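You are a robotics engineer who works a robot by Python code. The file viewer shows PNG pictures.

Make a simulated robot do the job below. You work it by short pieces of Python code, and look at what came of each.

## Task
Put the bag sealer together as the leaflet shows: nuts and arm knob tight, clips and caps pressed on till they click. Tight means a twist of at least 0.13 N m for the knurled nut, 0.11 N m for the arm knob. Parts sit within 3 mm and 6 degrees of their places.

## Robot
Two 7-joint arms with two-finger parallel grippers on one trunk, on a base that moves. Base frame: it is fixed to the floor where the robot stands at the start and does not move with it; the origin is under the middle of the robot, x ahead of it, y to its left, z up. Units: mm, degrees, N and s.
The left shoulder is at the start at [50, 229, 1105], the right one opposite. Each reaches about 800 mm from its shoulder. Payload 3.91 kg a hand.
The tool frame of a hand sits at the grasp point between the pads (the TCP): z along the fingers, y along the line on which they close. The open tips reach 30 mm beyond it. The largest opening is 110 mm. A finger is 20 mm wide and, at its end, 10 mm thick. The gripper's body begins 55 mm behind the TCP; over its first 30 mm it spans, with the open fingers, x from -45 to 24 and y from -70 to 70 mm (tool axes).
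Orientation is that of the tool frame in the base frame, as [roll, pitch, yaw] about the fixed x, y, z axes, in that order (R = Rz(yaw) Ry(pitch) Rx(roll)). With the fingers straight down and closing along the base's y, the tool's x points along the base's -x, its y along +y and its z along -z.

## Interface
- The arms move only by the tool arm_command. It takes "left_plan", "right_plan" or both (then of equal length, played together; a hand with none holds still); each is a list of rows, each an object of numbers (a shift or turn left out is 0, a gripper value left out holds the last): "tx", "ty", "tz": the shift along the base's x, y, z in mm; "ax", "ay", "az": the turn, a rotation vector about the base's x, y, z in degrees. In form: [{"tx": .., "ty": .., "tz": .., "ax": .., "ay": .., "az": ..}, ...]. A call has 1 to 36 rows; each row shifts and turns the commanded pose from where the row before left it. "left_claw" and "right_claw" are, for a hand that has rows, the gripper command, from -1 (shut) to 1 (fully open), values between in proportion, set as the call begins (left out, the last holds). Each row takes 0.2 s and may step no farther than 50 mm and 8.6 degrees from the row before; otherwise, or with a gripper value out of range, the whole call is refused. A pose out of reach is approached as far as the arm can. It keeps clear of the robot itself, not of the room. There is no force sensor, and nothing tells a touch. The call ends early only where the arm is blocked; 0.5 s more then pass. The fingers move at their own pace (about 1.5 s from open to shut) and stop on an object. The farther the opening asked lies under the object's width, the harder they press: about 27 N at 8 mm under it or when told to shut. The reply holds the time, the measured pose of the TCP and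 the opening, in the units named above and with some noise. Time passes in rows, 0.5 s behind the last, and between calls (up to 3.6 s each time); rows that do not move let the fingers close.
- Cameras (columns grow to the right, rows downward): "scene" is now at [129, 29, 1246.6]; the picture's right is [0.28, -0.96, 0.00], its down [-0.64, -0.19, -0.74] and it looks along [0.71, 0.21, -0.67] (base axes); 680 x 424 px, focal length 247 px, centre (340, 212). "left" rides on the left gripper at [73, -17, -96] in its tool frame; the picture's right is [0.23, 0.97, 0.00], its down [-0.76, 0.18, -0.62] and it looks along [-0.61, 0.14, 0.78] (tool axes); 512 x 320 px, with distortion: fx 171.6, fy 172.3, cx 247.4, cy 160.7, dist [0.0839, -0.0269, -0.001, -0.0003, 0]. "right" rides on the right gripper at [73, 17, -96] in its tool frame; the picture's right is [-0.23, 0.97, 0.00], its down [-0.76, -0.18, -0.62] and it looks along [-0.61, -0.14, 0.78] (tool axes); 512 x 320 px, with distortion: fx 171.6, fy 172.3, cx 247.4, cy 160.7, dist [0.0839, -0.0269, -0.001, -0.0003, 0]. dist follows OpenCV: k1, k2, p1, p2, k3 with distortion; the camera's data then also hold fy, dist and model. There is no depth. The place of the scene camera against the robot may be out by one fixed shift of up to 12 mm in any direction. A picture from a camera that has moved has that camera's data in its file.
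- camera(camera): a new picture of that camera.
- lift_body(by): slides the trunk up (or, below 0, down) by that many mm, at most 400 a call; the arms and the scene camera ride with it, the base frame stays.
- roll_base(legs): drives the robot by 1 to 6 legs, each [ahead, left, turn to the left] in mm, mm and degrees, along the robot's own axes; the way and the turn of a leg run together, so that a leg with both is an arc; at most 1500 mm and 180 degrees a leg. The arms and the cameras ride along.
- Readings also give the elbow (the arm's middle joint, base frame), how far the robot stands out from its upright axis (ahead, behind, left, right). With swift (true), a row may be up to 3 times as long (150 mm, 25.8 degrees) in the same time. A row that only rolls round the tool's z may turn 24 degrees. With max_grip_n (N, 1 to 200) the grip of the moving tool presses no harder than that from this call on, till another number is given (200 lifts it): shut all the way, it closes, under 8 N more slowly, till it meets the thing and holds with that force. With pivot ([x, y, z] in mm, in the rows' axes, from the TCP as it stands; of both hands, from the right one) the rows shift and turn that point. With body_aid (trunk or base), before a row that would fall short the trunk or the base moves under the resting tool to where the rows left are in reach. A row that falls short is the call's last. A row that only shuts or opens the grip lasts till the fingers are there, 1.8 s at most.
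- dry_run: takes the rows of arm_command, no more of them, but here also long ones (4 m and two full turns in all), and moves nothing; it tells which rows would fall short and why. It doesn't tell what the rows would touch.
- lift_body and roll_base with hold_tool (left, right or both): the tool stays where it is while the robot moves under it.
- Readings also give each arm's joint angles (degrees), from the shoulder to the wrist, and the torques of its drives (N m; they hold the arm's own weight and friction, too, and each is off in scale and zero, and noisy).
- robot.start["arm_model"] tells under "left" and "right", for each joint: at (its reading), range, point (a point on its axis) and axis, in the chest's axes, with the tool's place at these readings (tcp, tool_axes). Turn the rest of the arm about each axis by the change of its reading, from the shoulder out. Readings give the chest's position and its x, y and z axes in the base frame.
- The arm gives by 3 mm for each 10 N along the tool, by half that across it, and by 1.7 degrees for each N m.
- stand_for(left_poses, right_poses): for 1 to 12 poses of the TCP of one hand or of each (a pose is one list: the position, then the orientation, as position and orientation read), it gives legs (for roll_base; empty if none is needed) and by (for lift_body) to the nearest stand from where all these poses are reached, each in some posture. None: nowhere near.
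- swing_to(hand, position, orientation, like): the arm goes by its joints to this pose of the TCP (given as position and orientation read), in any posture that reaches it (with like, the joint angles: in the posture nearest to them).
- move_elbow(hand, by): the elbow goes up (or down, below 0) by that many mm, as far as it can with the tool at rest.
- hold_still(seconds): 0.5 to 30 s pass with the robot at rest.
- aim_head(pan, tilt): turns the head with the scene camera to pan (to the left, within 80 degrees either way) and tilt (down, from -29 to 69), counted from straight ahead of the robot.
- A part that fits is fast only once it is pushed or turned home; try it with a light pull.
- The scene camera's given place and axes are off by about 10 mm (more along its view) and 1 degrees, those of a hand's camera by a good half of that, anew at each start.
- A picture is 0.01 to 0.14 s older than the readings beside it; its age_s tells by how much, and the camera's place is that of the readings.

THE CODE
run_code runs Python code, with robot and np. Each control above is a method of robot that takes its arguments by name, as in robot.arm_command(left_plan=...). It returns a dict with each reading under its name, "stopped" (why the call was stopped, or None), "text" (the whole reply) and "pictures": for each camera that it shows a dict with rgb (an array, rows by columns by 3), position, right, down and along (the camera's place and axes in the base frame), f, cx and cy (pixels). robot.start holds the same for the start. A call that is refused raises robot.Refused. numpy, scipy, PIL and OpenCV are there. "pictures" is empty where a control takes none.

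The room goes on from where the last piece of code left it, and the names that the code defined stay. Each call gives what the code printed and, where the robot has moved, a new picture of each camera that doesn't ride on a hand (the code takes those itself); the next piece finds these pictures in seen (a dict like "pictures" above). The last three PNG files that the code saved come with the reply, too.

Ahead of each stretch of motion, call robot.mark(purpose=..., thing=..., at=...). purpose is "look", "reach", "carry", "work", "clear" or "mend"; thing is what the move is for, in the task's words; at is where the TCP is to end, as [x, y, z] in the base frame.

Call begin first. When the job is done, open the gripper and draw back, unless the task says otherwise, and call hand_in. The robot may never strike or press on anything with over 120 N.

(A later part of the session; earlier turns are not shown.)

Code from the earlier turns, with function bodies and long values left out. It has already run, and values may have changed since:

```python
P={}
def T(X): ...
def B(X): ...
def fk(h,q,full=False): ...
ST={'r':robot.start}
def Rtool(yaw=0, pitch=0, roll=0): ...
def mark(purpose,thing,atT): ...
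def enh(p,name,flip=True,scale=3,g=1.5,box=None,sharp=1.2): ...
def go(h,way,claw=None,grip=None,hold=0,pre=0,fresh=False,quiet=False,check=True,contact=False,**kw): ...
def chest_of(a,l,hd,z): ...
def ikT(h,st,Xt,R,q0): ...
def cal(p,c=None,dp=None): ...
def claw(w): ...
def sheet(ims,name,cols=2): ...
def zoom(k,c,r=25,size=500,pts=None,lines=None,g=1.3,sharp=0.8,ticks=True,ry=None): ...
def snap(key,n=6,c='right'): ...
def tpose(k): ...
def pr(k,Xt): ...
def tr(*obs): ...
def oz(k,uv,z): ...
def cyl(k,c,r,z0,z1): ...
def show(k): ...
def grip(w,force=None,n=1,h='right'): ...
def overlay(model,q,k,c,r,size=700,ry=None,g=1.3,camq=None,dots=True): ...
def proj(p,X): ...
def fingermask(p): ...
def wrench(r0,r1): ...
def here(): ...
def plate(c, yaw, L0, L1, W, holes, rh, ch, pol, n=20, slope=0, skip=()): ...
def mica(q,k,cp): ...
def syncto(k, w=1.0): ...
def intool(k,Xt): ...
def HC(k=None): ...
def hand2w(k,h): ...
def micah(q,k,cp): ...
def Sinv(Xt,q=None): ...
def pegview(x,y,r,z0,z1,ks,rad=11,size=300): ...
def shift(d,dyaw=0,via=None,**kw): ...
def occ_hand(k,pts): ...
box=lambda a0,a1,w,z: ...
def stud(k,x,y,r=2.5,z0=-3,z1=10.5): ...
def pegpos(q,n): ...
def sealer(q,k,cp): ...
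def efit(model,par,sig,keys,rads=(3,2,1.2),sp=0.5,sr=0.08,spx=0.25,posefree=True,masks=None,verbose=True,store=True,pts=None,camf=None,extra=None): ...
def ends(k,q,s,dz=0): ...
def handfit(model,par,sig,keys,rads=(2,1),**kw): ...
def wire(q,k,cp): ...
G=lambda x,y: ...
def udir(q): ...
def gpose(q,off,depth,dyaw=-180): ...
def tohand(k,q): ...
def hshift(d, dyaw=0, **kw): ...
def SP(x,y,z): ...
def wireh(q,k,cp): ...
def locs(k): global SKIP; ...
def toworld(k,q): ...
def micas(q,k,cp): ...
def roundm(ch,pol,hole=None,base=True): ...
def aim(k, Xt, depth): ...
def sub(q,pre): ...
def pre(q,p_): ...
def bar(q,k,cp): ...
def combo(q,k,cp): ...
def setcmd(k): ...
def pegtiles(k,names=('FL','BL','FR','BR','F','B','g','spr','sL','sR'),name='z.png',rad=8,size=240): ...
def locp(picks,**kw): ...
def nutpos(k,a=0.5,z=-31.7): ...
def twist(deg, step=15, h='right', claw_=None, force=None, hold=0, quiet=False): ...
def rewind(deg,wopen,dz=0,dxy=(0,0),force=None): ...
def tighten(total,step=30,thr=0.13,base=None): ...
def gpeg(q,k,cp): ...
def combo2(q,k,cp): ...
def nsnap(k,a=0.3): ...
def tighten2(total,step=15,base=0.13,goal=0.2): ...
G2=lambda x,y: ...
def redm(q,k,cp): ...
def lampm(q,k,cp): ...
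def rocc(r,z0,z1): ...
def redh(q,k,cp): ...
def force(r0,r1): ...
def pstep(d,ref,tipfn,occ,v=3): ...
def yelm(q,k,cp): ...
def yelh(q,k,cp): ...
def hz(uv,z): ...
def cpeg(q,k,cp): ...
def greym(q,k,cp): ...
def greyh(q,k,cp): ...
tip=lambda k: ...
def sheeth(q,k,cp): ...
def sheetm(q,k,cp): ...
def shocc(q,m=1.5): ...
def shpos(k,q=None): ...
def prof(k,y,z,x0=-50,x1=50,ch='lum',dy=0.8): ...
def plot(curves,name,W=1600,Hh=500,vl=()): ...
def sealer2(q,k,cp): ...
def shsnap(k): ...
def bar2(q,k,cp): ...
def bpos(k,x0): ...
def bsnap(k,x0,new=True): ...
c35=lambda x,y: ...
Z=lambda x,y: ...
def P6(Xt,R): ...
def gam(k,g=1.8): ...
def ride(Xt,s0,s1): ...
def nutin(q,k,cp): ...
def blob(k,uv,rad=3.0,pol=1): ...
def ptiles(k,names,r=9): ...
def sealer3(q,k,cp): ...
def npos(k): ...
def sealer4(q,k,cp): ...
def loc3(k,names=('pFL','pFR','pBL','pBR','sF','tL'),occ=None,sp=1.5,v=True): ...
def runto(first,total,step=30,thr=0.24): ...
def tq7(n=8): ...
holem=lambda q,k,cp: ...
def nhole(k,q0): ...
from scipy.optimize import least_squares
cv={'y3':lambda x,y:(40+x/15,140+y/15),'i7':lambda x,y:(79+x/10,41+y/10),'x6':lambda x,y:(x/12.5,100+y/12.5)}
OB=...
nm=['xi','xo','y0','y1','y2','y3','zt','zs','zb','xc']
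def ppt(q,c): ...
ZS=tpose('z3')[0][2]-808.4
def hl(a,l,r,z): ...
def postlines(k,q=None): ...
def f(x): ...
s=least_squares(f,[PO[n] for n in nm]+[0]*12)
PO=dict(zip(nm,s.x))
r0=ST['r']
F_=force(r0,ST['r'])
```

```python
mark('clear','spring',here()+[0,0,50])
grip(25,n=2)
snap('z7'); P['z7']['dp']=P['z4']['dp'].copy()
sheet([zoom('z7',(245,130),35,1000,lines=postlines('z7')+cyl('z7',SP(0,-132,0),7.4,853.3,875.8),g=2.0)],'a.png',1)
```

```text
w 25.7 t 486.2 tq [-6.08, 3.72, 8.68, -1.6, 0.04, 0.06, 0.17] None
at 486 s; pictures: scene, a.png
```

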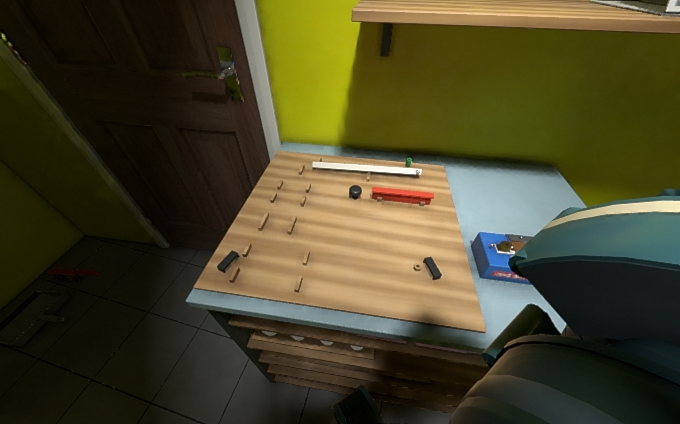

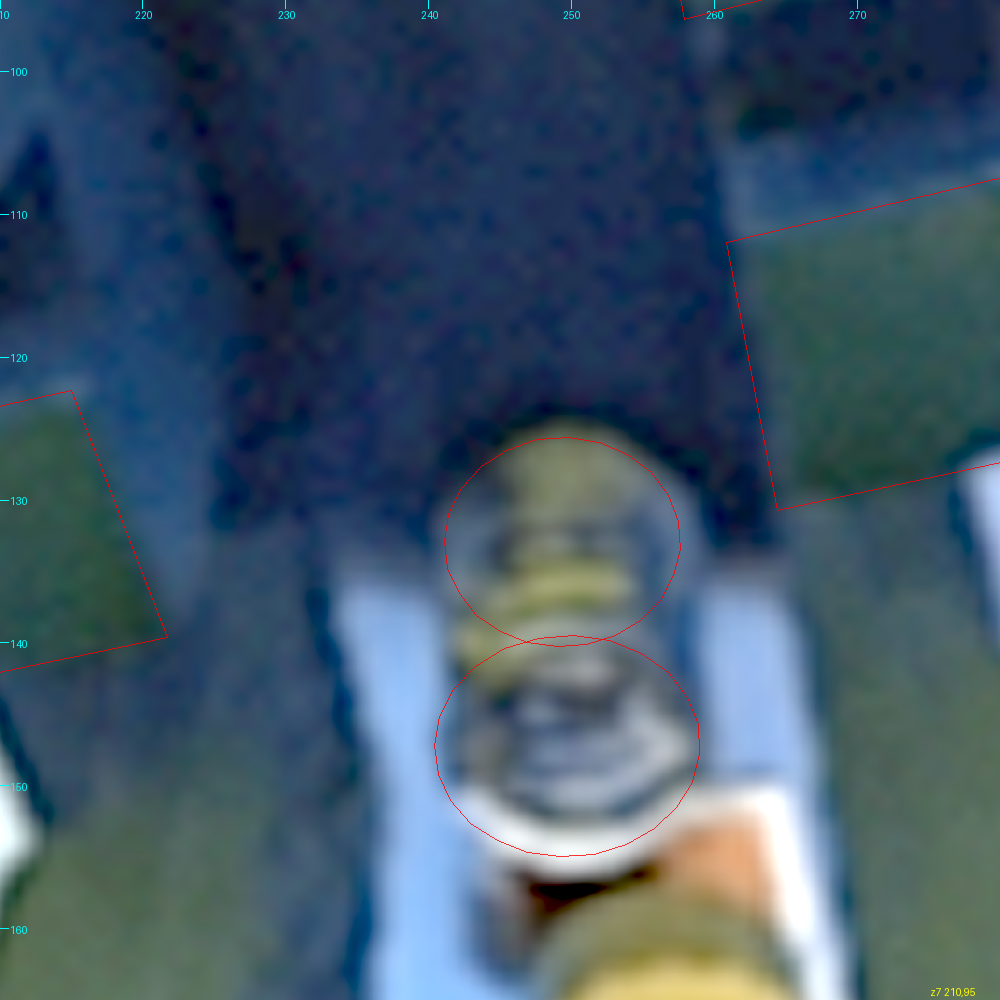

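```python
snap('s15',10,'scene')
G0=np.array([905,-118,834.]); ims=[]
for k in ['s15','s12','s13','s4','w1','w2','x4','left']:
    try: ims.append(zoom(k,pr(k,[[890,-125,825]])[0],25,480,g=1.2,lines=cyl(k,G0,6,808.4,834)))
    except Exception as e: print(k,e)
sheet(ims,'a.png',4)
for k in P:
    if P[k].get('cam')=='right' and 'st' in P[k]:
        c=cal(P[k]); X=np.array([900,-120,830.]); d=(B(X)-c['position'])@c['along']; uv=pr(k,[X])[0]; m=fingermask(P[k]); ca=d/np.linalg.norm(B(X)-c['position'])
        if ca>0.45 and 3<uv[0]<508 and 3<uv[1]<316 and m[int(uv[1]),int(uv[0])]>0: print(k,uv,round(np.linalg.norm(B(X)-c['position'])),end='; ')
```

```text
h1 [476.23 188.92] 324; h2 [501.68 209.2 ] 314; h3 [501.71 207.32] 314; m1 [368.05 150.23] 253; u1 [506.95 201.74] 526;
at 486 s; pictures: a.png
```

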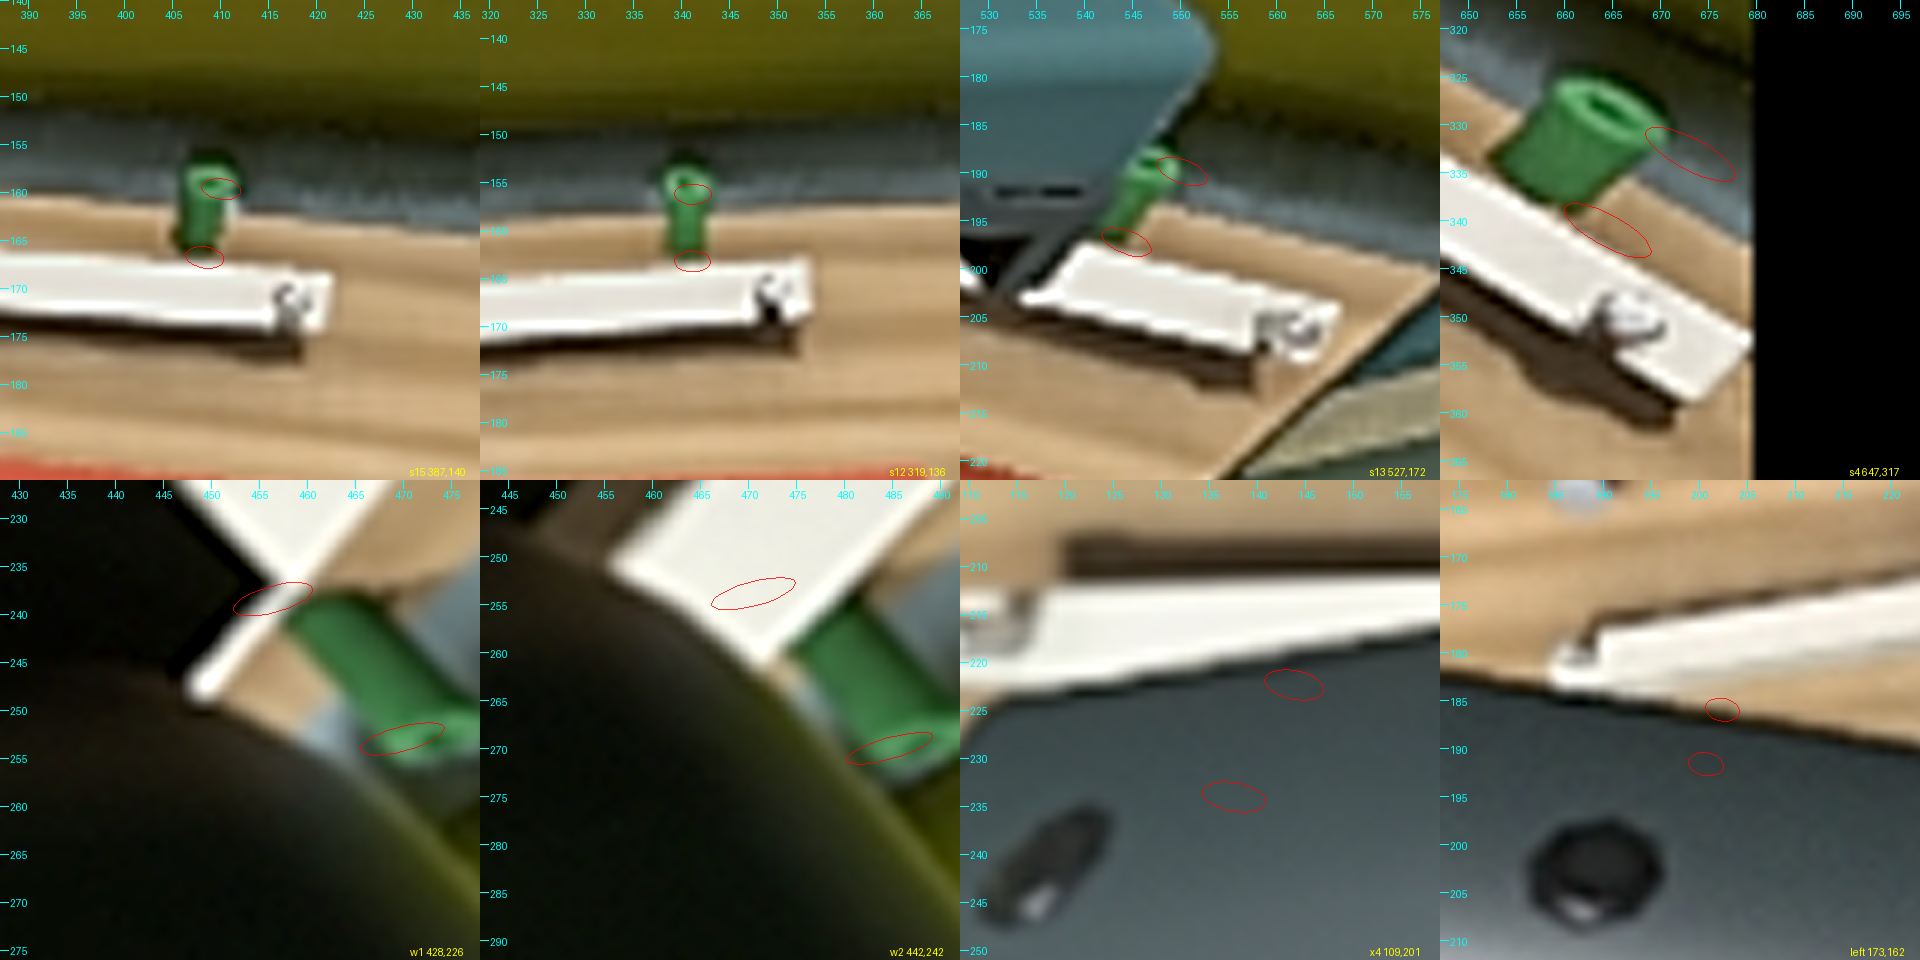

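```python
sheet([zoom('m1',(385,130),70,1400,ry=55,g=1.2)],'a.png',1)
sheet([zoom('h1',(455,150),56,1100,ry=70,g=1.2)],'b.png',1)
enh(P['m1'],'c.png',False,3.5,g=1.2)
```

```text
at 486 s; pictures: a.png, b.png, c.png
```

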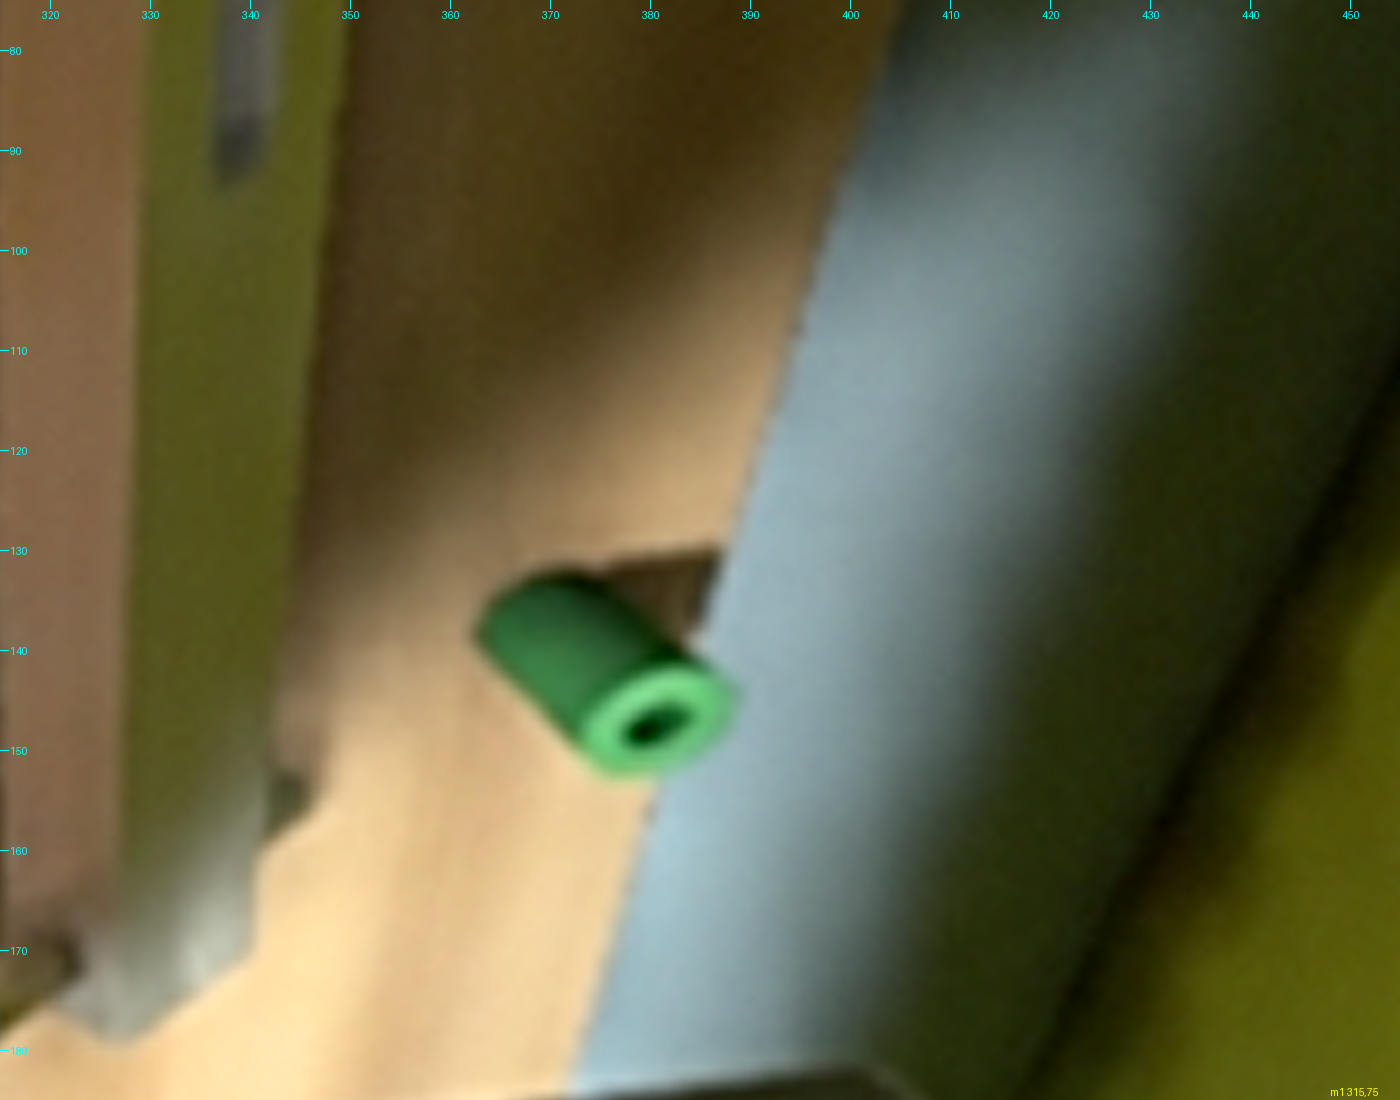

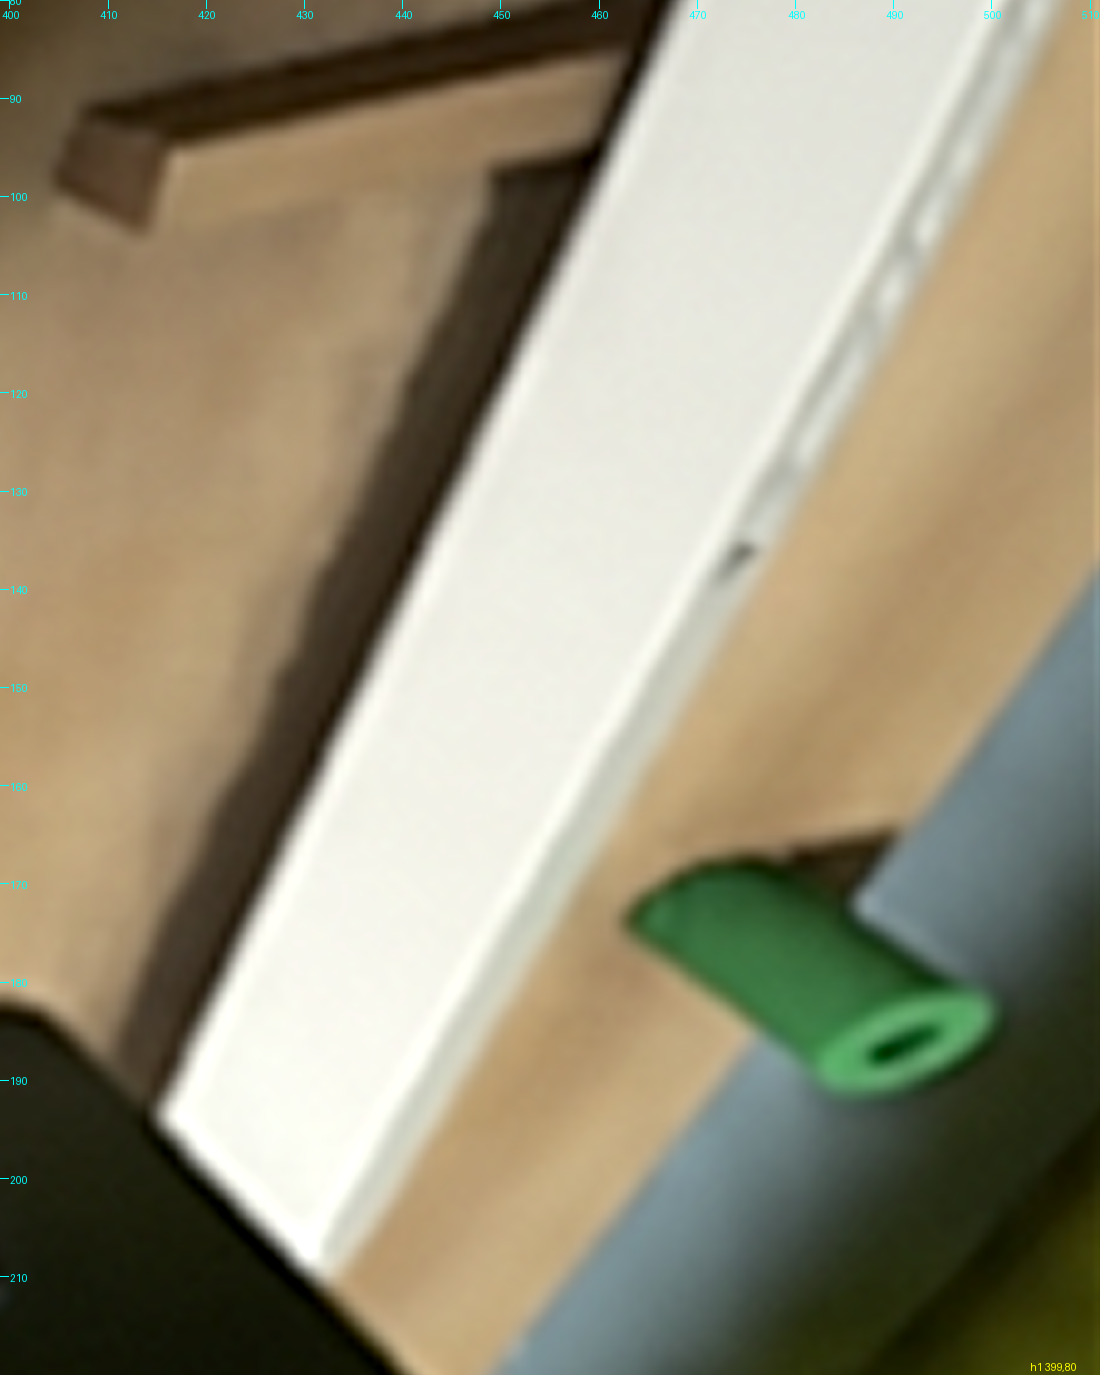

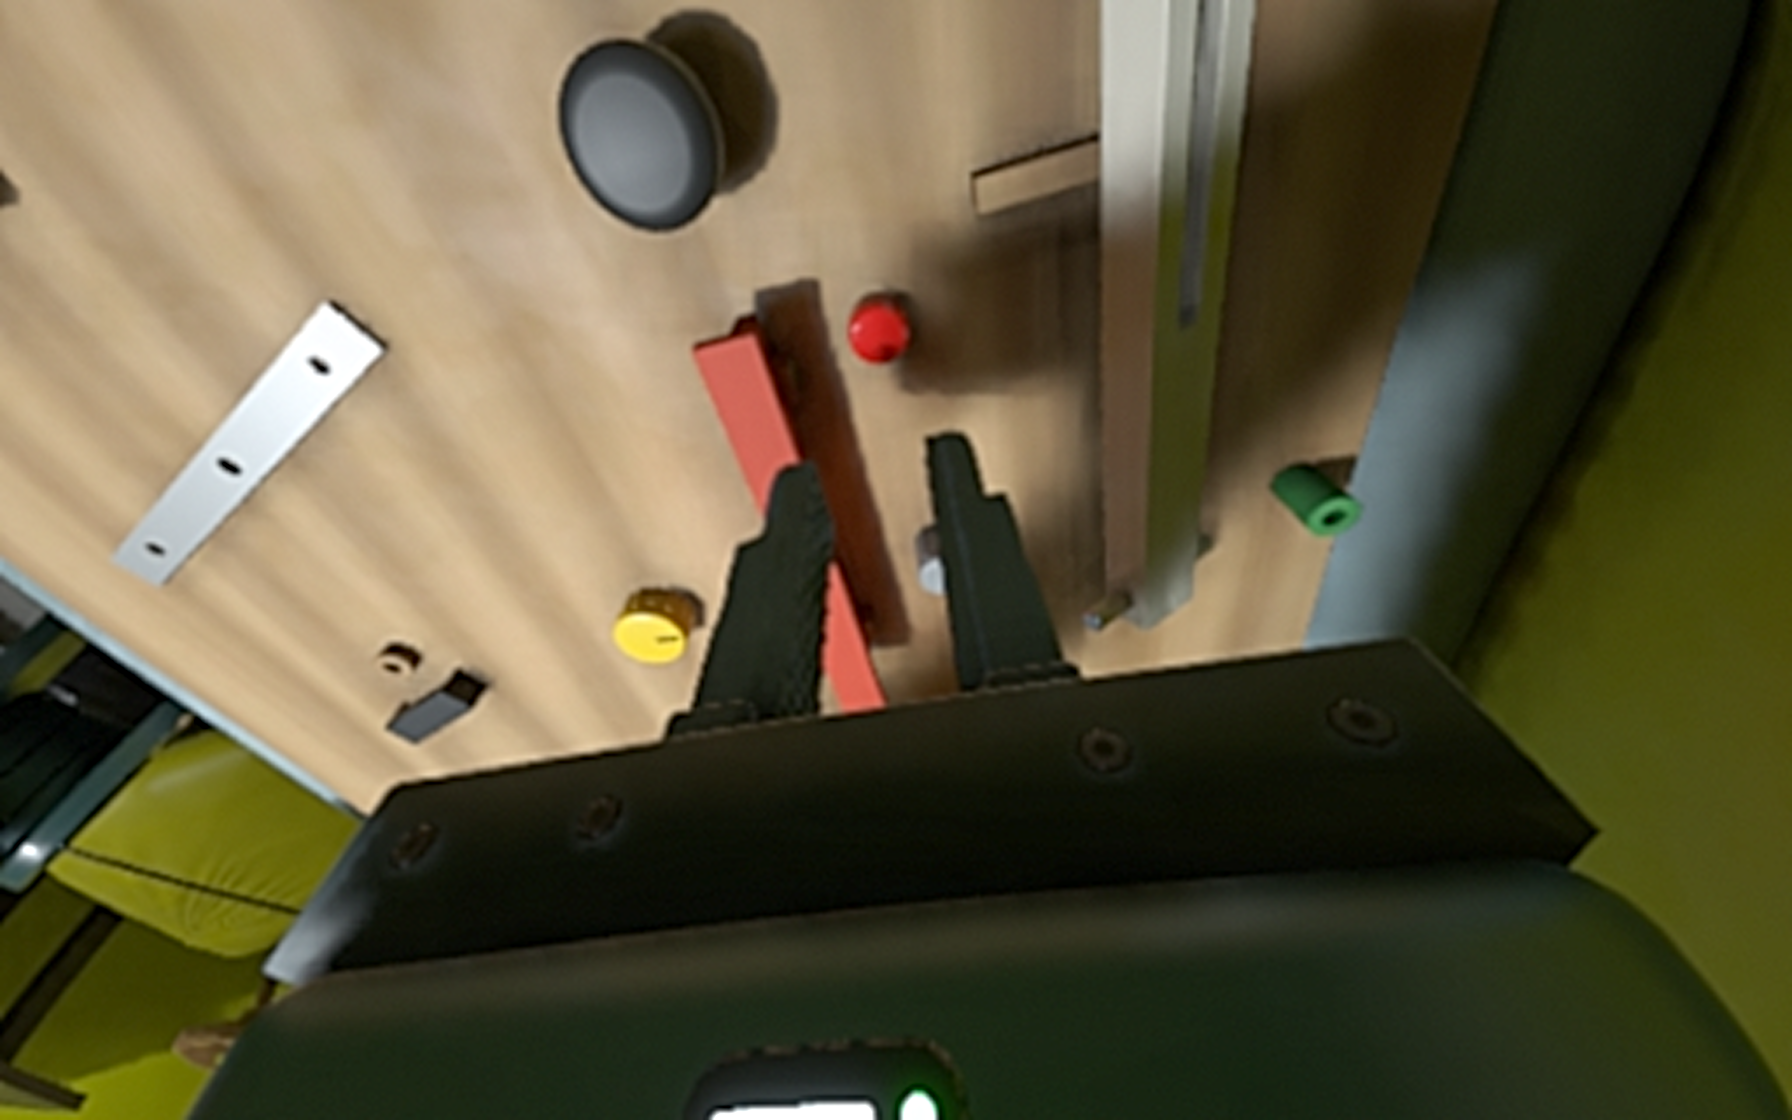

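```python
Gt=tr(('m1',(380.7,147.4)),('h1',(491.4,186.5)),('s4',(664.8,328.2)))
GM=roundm('green',1,hole=('lum',-1))
GQ=efit(GM,dict(a=Gt[0],l=Gt[1],r=8,z0=808.4,z1=Gt[2],ri=3.5),dict(a=3,l=3,r=1,z1=3,ri=.7),['m1','h1','h2'],rads=(3,2,1),store=False)
sheet([overlay(GM,GQ,k,pr(k,[[GQ['a'],GQ['l'],820]])[0],25,size=600) for k in('m1','h1','h2')],'a.png',3)
# table back edge / wall
print('wall foot',oz('m1',(430,160),806),oz('m1',(445,130),806),'board edge',oz('m1',(388,130),808.4))
print('arm top edges at z 842:',oz('m1',(327,160),842),oz('m1',(342,150),842),oz('m1',(329.5,90),838),oz('m1',(349,90),838))
print(T(cal(P['m1'])['position']))
```

```text
[ 903.27 -108.47  837.93] [3.4, 1.1, 2.8]
a=907.75(1.24) l=-113.95(1.22) r=7.02(0.08) z1=835.64(1.18) ri=2.92(0.08)
  m1 28 med 0.12 in 0.96 [-0.45 -0.01 -0.36  0.01  0.07 -0.02]
  h1 29 med 0.25 in 0.97 [ 0.21 -0.09  0.43 -0.03 -0.05 -0.  ]
  h2 2 med 0.02 in 1.00 [ 0.07  0.19  0.    0.01 -0.    0.03]
wall foot [ 997.88 -177.49  806.  ] [ 996.6  -129.93  806.  ] board edge [ 930.6 -112.4  808.4]
arm top edges at z 842: [ 850.55 -113.71  842.  ] [ 865.42 -102.74  842.  ] [849.23 -34.96 838.  ] [865.7  -39.19 838.  ]
[ 788.99   30.   1000.29]
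at 486 s; pictures: a.png
```

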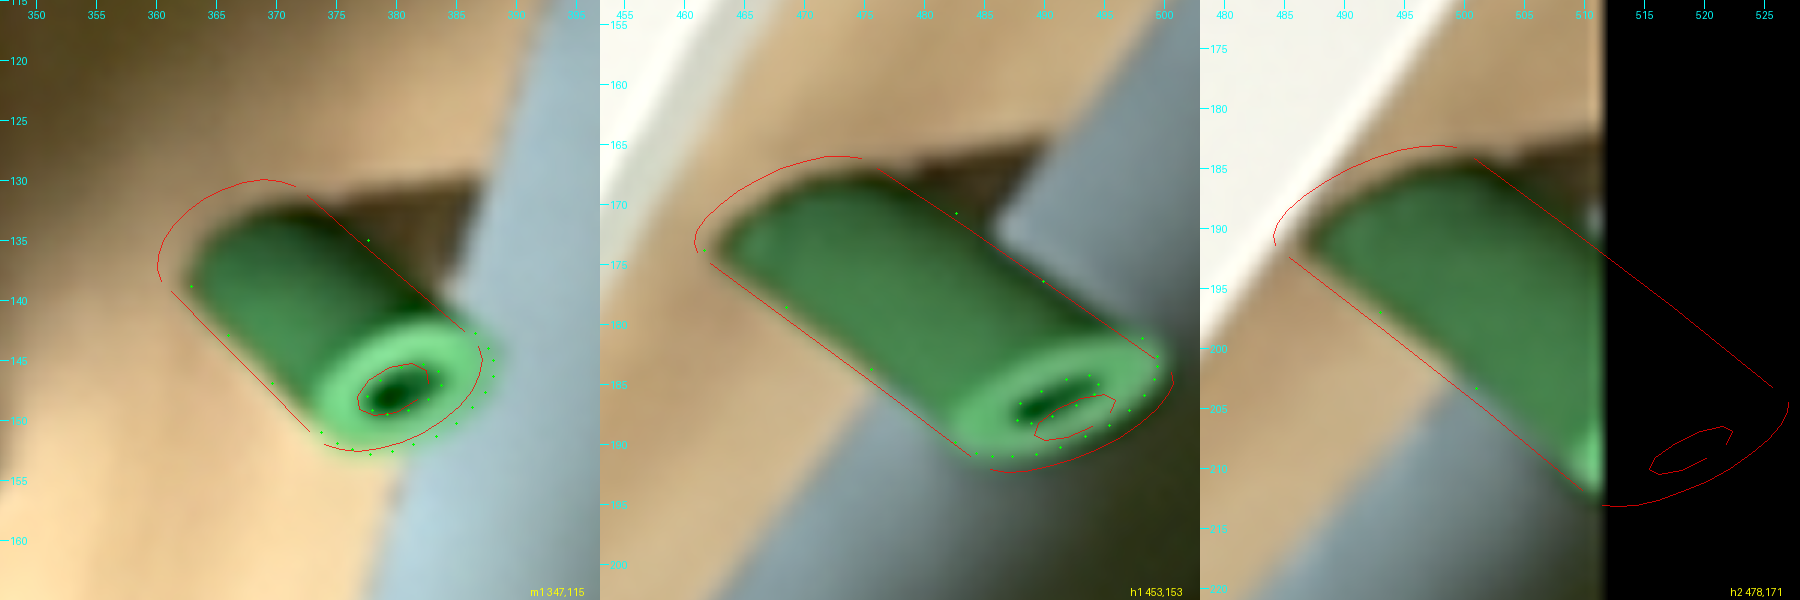

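```python
print(T(np.array(ST['r']['right_elbow'])),ST['r']['right_joint angles'])
st=(112,-52.5,44,1107); Rg=Rtool(-5,10); q0=ST['r']['right_joint angles']; q0=np.r_[q0[:6],-100]
c,Rc=chest_of(*st)
for X in [(620,-300,930),(660,-200,900),(780,-140,895),(905,-117,895),(908,-117,846)]:
    q0,e=ikT('right',st,X,Rg,q0); pts=[T(c+Rc@p) for p in fk('right',q0,True)[2]]; el,wr=pts[3],pts[5]
    t=np.clip((728-el[0])/(wr[0]-el[0]),0,1); print(X,q0.round(0),'e %.1f'%e,'elbow',el.round(0),'wrist',wr.round(0),'z at shelf front %.0f'%(el+t*(wr-el))[2])
print(P['m1']['st']['right_joint angles'],T(np.array(P['m1']['st']['right_elbow'])),T(tpose('m1')[0]))
```

```text
[ 302.85 -488.9  1165.8 ] [73.9, 139.9, -96.1, 96.6, -79.2, 72.5, 87.9]
(620, -300, 930) [  74.  130.  -81.  128.  -92.   75. -131.] e 0.0 elbow [ 356. -485. 1161.] wrist [ 587. -297. 1117.] z at shelf front 1117
(660, -200, 900) [  72.  107.  -80.  124.  -99.   77. -112.] e 0.0 elbow [ 467. -448. 1133.] wrist [ 627. -197. 1087.] z at shelf front 1087
(780, -140, 895) [  75.   84.  -78.   95. -100.   82. -120.] e 0.0 elbow [ 556. -368. 1098.] wrist [ 747. -137. 1082.] z at shelf front 1084
(905, -117, 895) [  81.   61.  -78.   50. -102.   82. -142.] e 0.0 elbow [ 608. -257. 1085.] wrist [ 872. -114. 1082.] z at shelf front 1084
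(908, -117, 846) [  75.   59.  -79.   46. -100.   76. -143.] e 0.0 elbow [ 608. -248. 1067.] wrist [ 875. -114. 1033.] z at shelf front 1052
[82.6, 38.3, -76.6, 61.6, -99.3, 95.1, -37.2] [ 573.35 -272.38 1069.3 ] [773.75 -46.06 902.01]
at 486 s; pictures: none, as the robot has not moved
```

```python
Rg=Rtool(140,-12); zd=T(Rg[:,2]); print(zd)
Gp=np.array([909.5,-117.0,824.0]); Xg=Gp-23*zd; print(Xg)
mark('reach','green bumper',Xg)
h0=here()
go('right',[(B(h0+[0,0,42]),None,22),(B([620,-300,928]),Rtool(115,-5),40),(B([700,-195,896]),Rg,36),(B(Xg+[-3,-2,44]),Rg,30)],hold=1,blend=25,claw=claw(27))
print(T(np.array(ST['r']['right_elbow'])))
snap('A1'); show('A1')
sheet([zoom('A1',(250,125),40,800,lines=cyl('A1',Gp,7,808.4,832))],'a.png',1); enh(P['A1'],'b.png',False,3.5,g=1.4)
```

```text
[ 0.16 -0.13 -0.98]
[ 905.84 -113.93  846.5 ]
rows 22 err T [-1.79  2.33  1.  ] rot [-0.07  0.06 -0.12]
right T [ 901.04 -113.6   891.5 ] zdir [ 0.16 -0.14 -0.98] yaw 139.9 w 27.4 q [74.9, 56.7, -66.1, 48.5, -115.1, 89.5, 73.5]
t 490.9 base [112.07 -52.57] 44.0 chest z 1107.0 stopped None
[ 614.53 -237.06 1064.9 ]
A1 TCP [ 900.98 -113.24  890.34] zdir [  9.07  -7.77 -56.04] yaw 139.86 w 27.4 ('cmd-diff', array([-1.86,  2.69, -0.16]))
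at 491 s; pictures: scene, a.png, b.png
```

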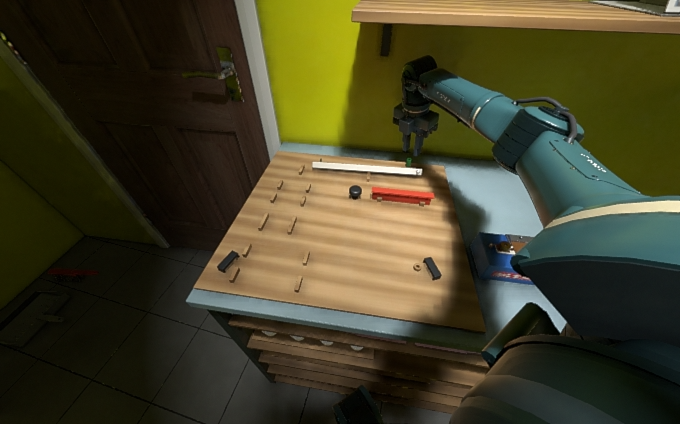

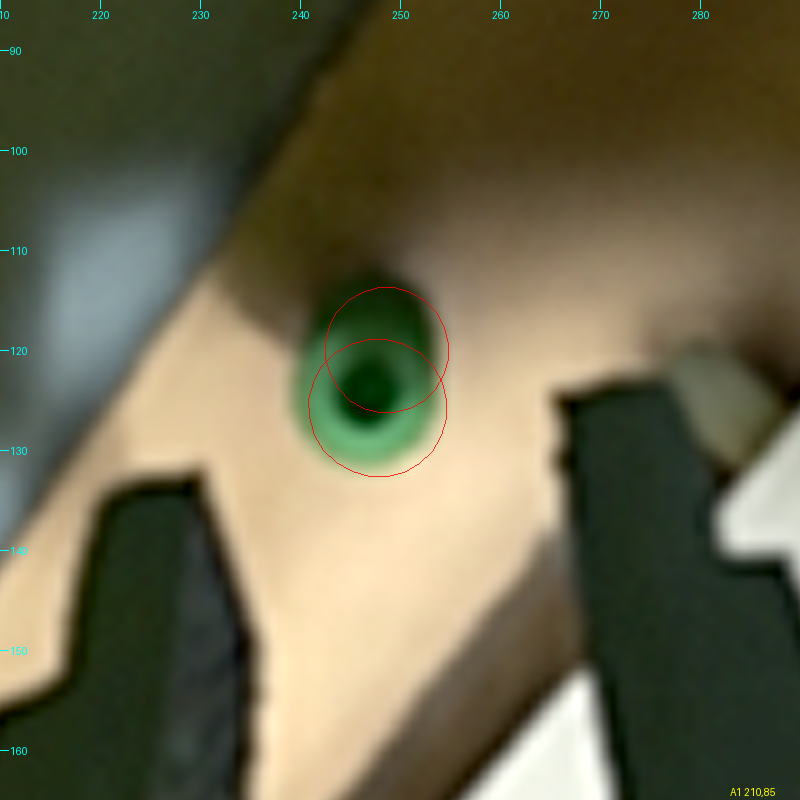

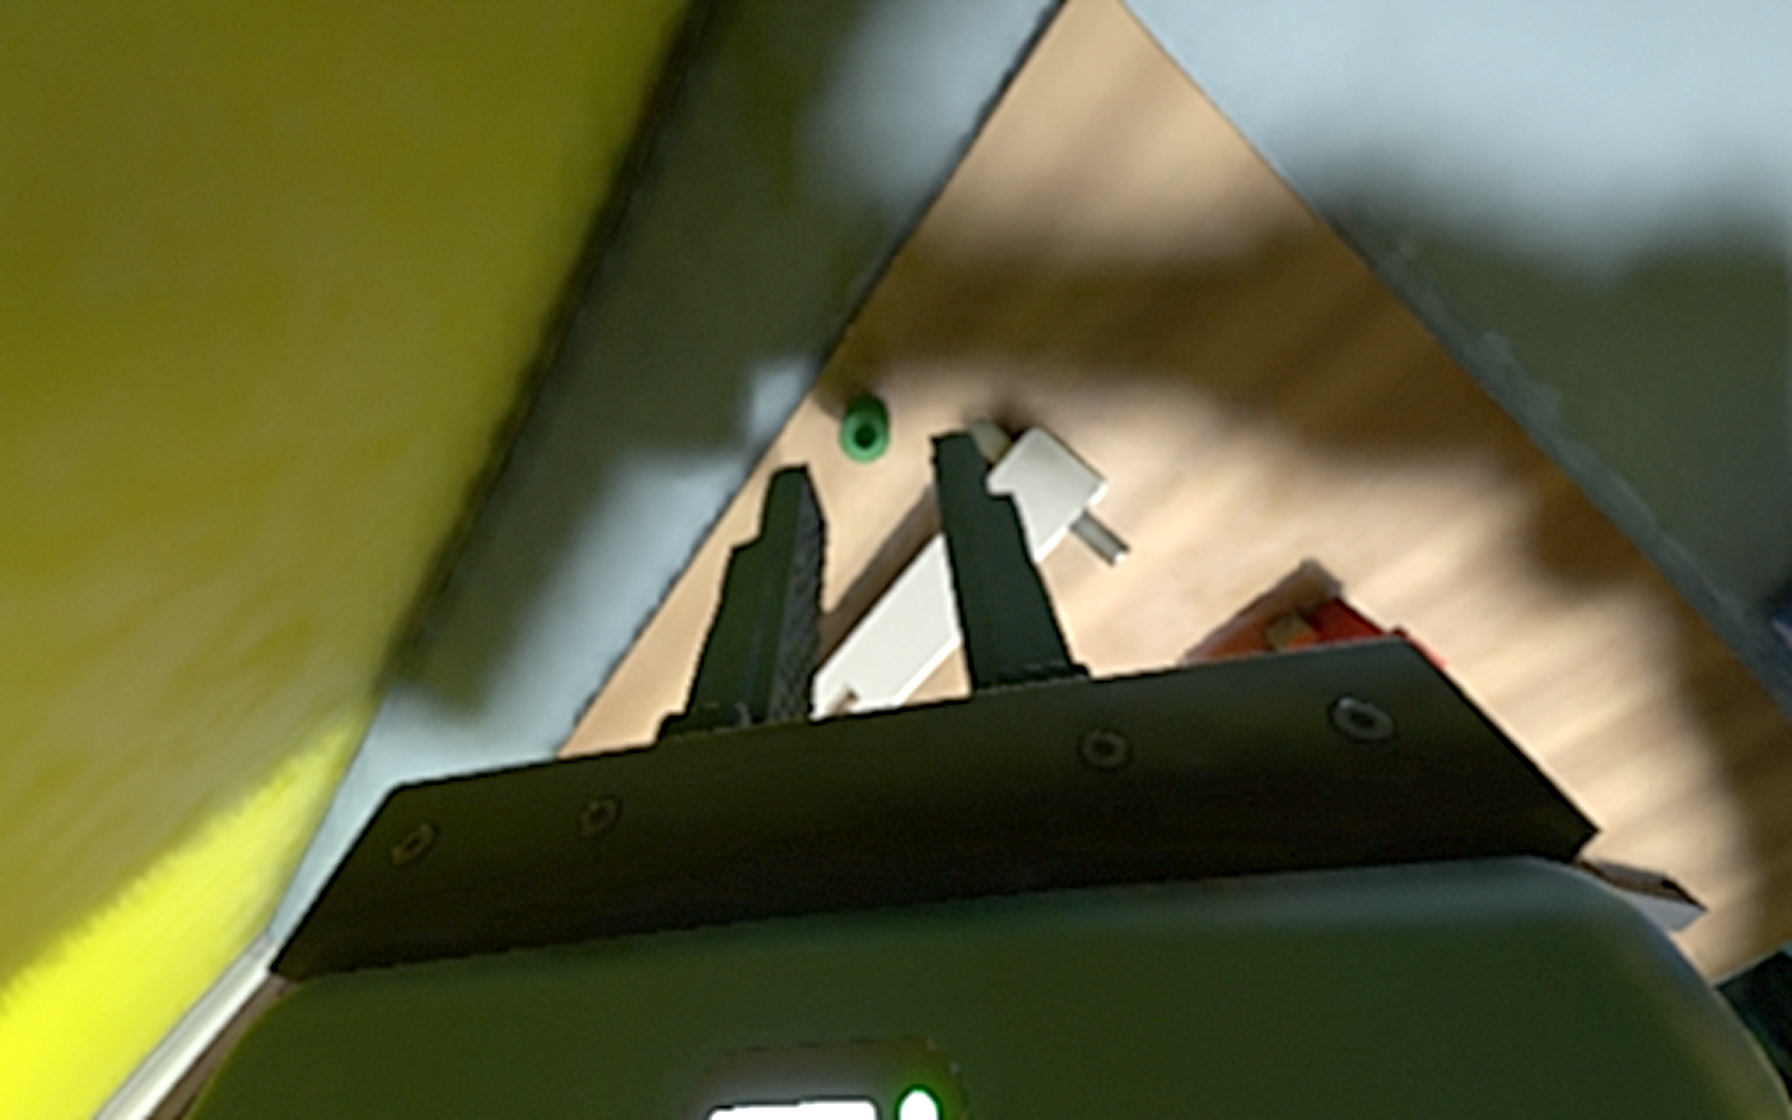

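```python
GQ=efit(GM,dict(GQ,a=911.8,l=-117.2,z1=832),dict(a=3,l=3,r=1,z1=3,ri=.7),['A1','m1','h1'],rads=(3,2,1),store=False,sp=1.0,sr=.2)
G1=efit(GM,dict(GQ),dict(a=3,l=3,r=.5,ri=.7),['A1'],rads=(2,1),posefree=False)
sheet([zoom('A1',(298,142),30,900,g=1.3),zoom('m1',(330,165),30,900,g=1.3)],'a.png',2)
sheet([overlay(GM,G1,'A1',(247,122),20,size=600)],'b.png',1)
```

```text
a=911.12(0.81) l=-117.50(0.83) r=7.03(0.05) z1=831.67(0.17) ri=3.08(0.06)
  A1 42 med 0.07 in 0.90 [ 0.04  0.04  0.4  -0.16 -0.04 -0.  ]
  m1 39 med 0.16 in 0.95 [-0.09  0.22 -0.18 -0.03  0.13  0.02]
  h1 42 med 0.32 in 0.81 [ 0.09 -0.2  -0.2   0.03  0.13 -0.03]
a=911.19(0.06) l=-117.08(0.07) r=6.98(0.05) ri=3.19(0.10)
  A1 42 med 0.11 in 0.93
at 491 s; pictures: a.png, b.png
```

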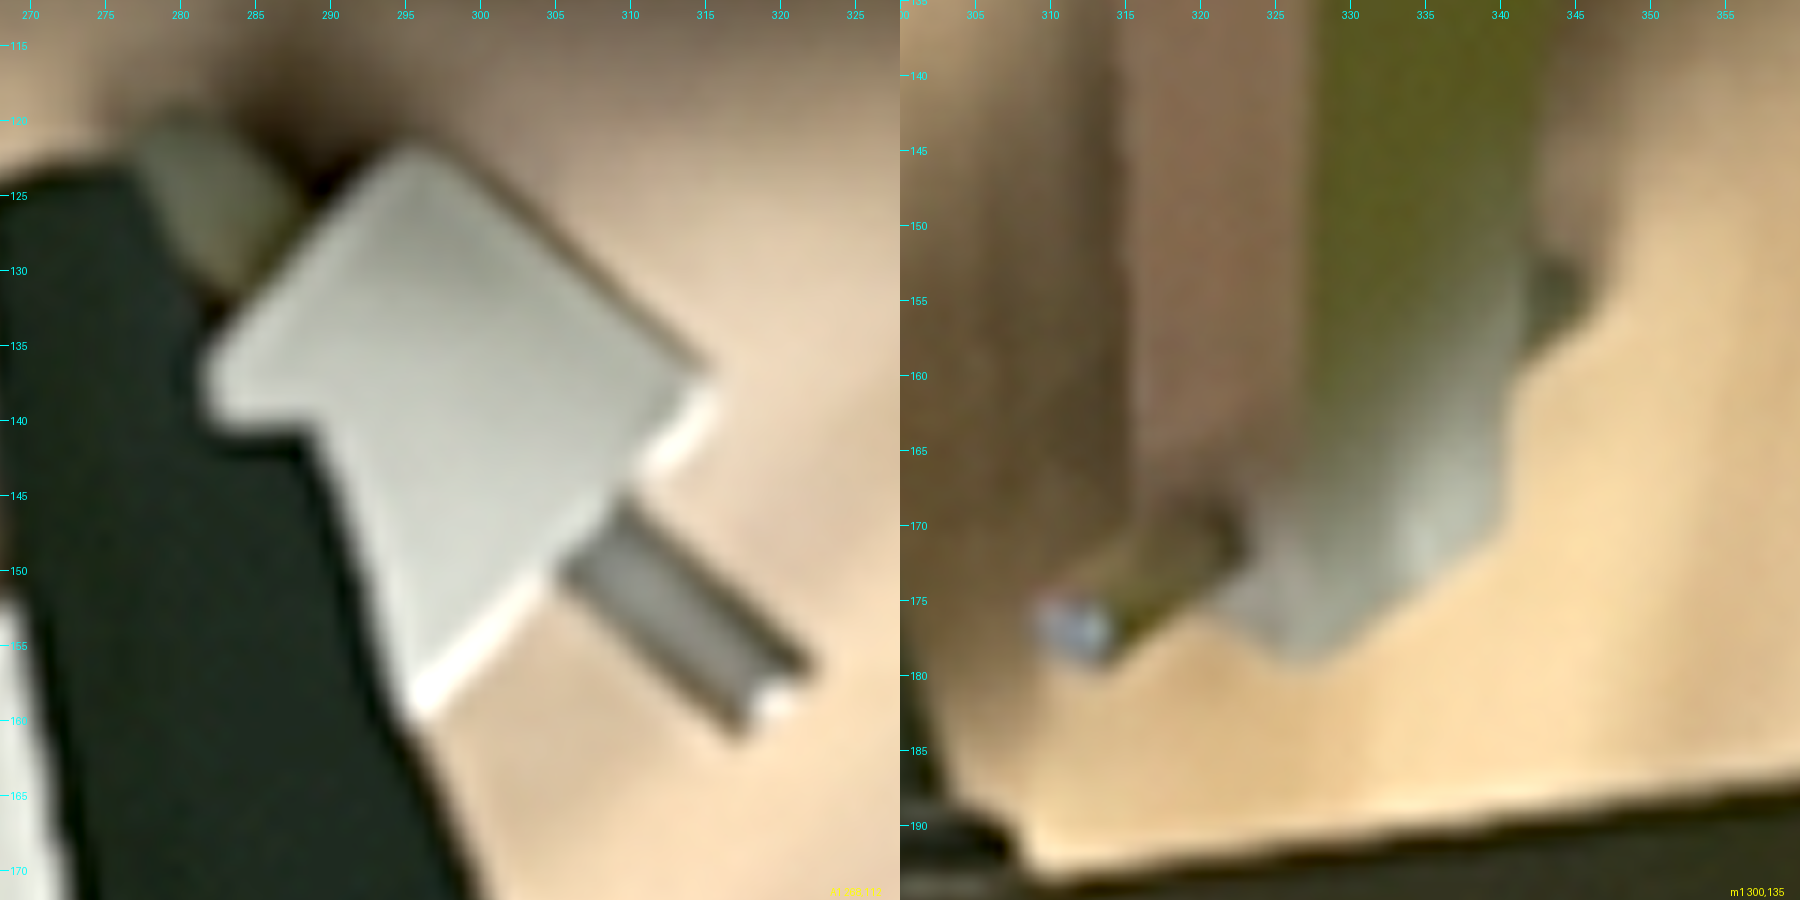

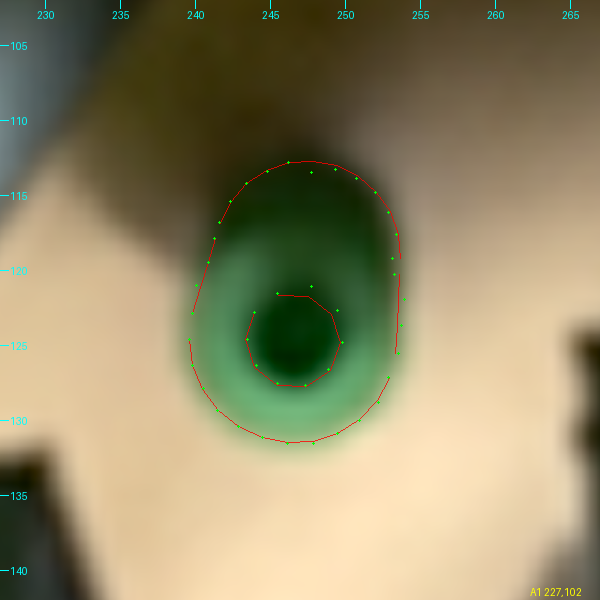

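```python
print('pin front'); pf=tr(('A1',(320,158.8)),('m1',(311.7,177)))
print('pin back'); pb=tr(('A1',(279,122.3)),('m1',(345.5,154.5)))
print('corner front top'); tr(('A1',(316,138)),('m1',(327,179.5)))
print('corner back top'); tr(('A1',(296,121.5)),('m1',(340,170.5)))
print('slot end'); tr(('A1',c35(848,694)),('m1',(338.5,93.5)),('h1',(473.5,137.5)))
sheet([zoom('x0',(420,125),70,1400,ry=70,g=1.0)],'a.png',1)
sheet([zoom('s15',(368,168),58,1856,ry=16,g=1.0)],'b.png',1)
```

```text
pin front
[ 833.31 -137.17  842.79] [0.1, 0.1]
pin back
[ 883.35 -135.85  813.83] [1.1, 1.1]
corner front top
[ 852.23 -149.22  840.42] [1.0, 1.0]
corner back top
[ 873.29 -148.94  827.64] [0.1, 0.1]
slot end
[859.8  -41.48 832.48] [1.5, 1.0, 0.8]
at 491 s; pictures: a.png, b.png
```

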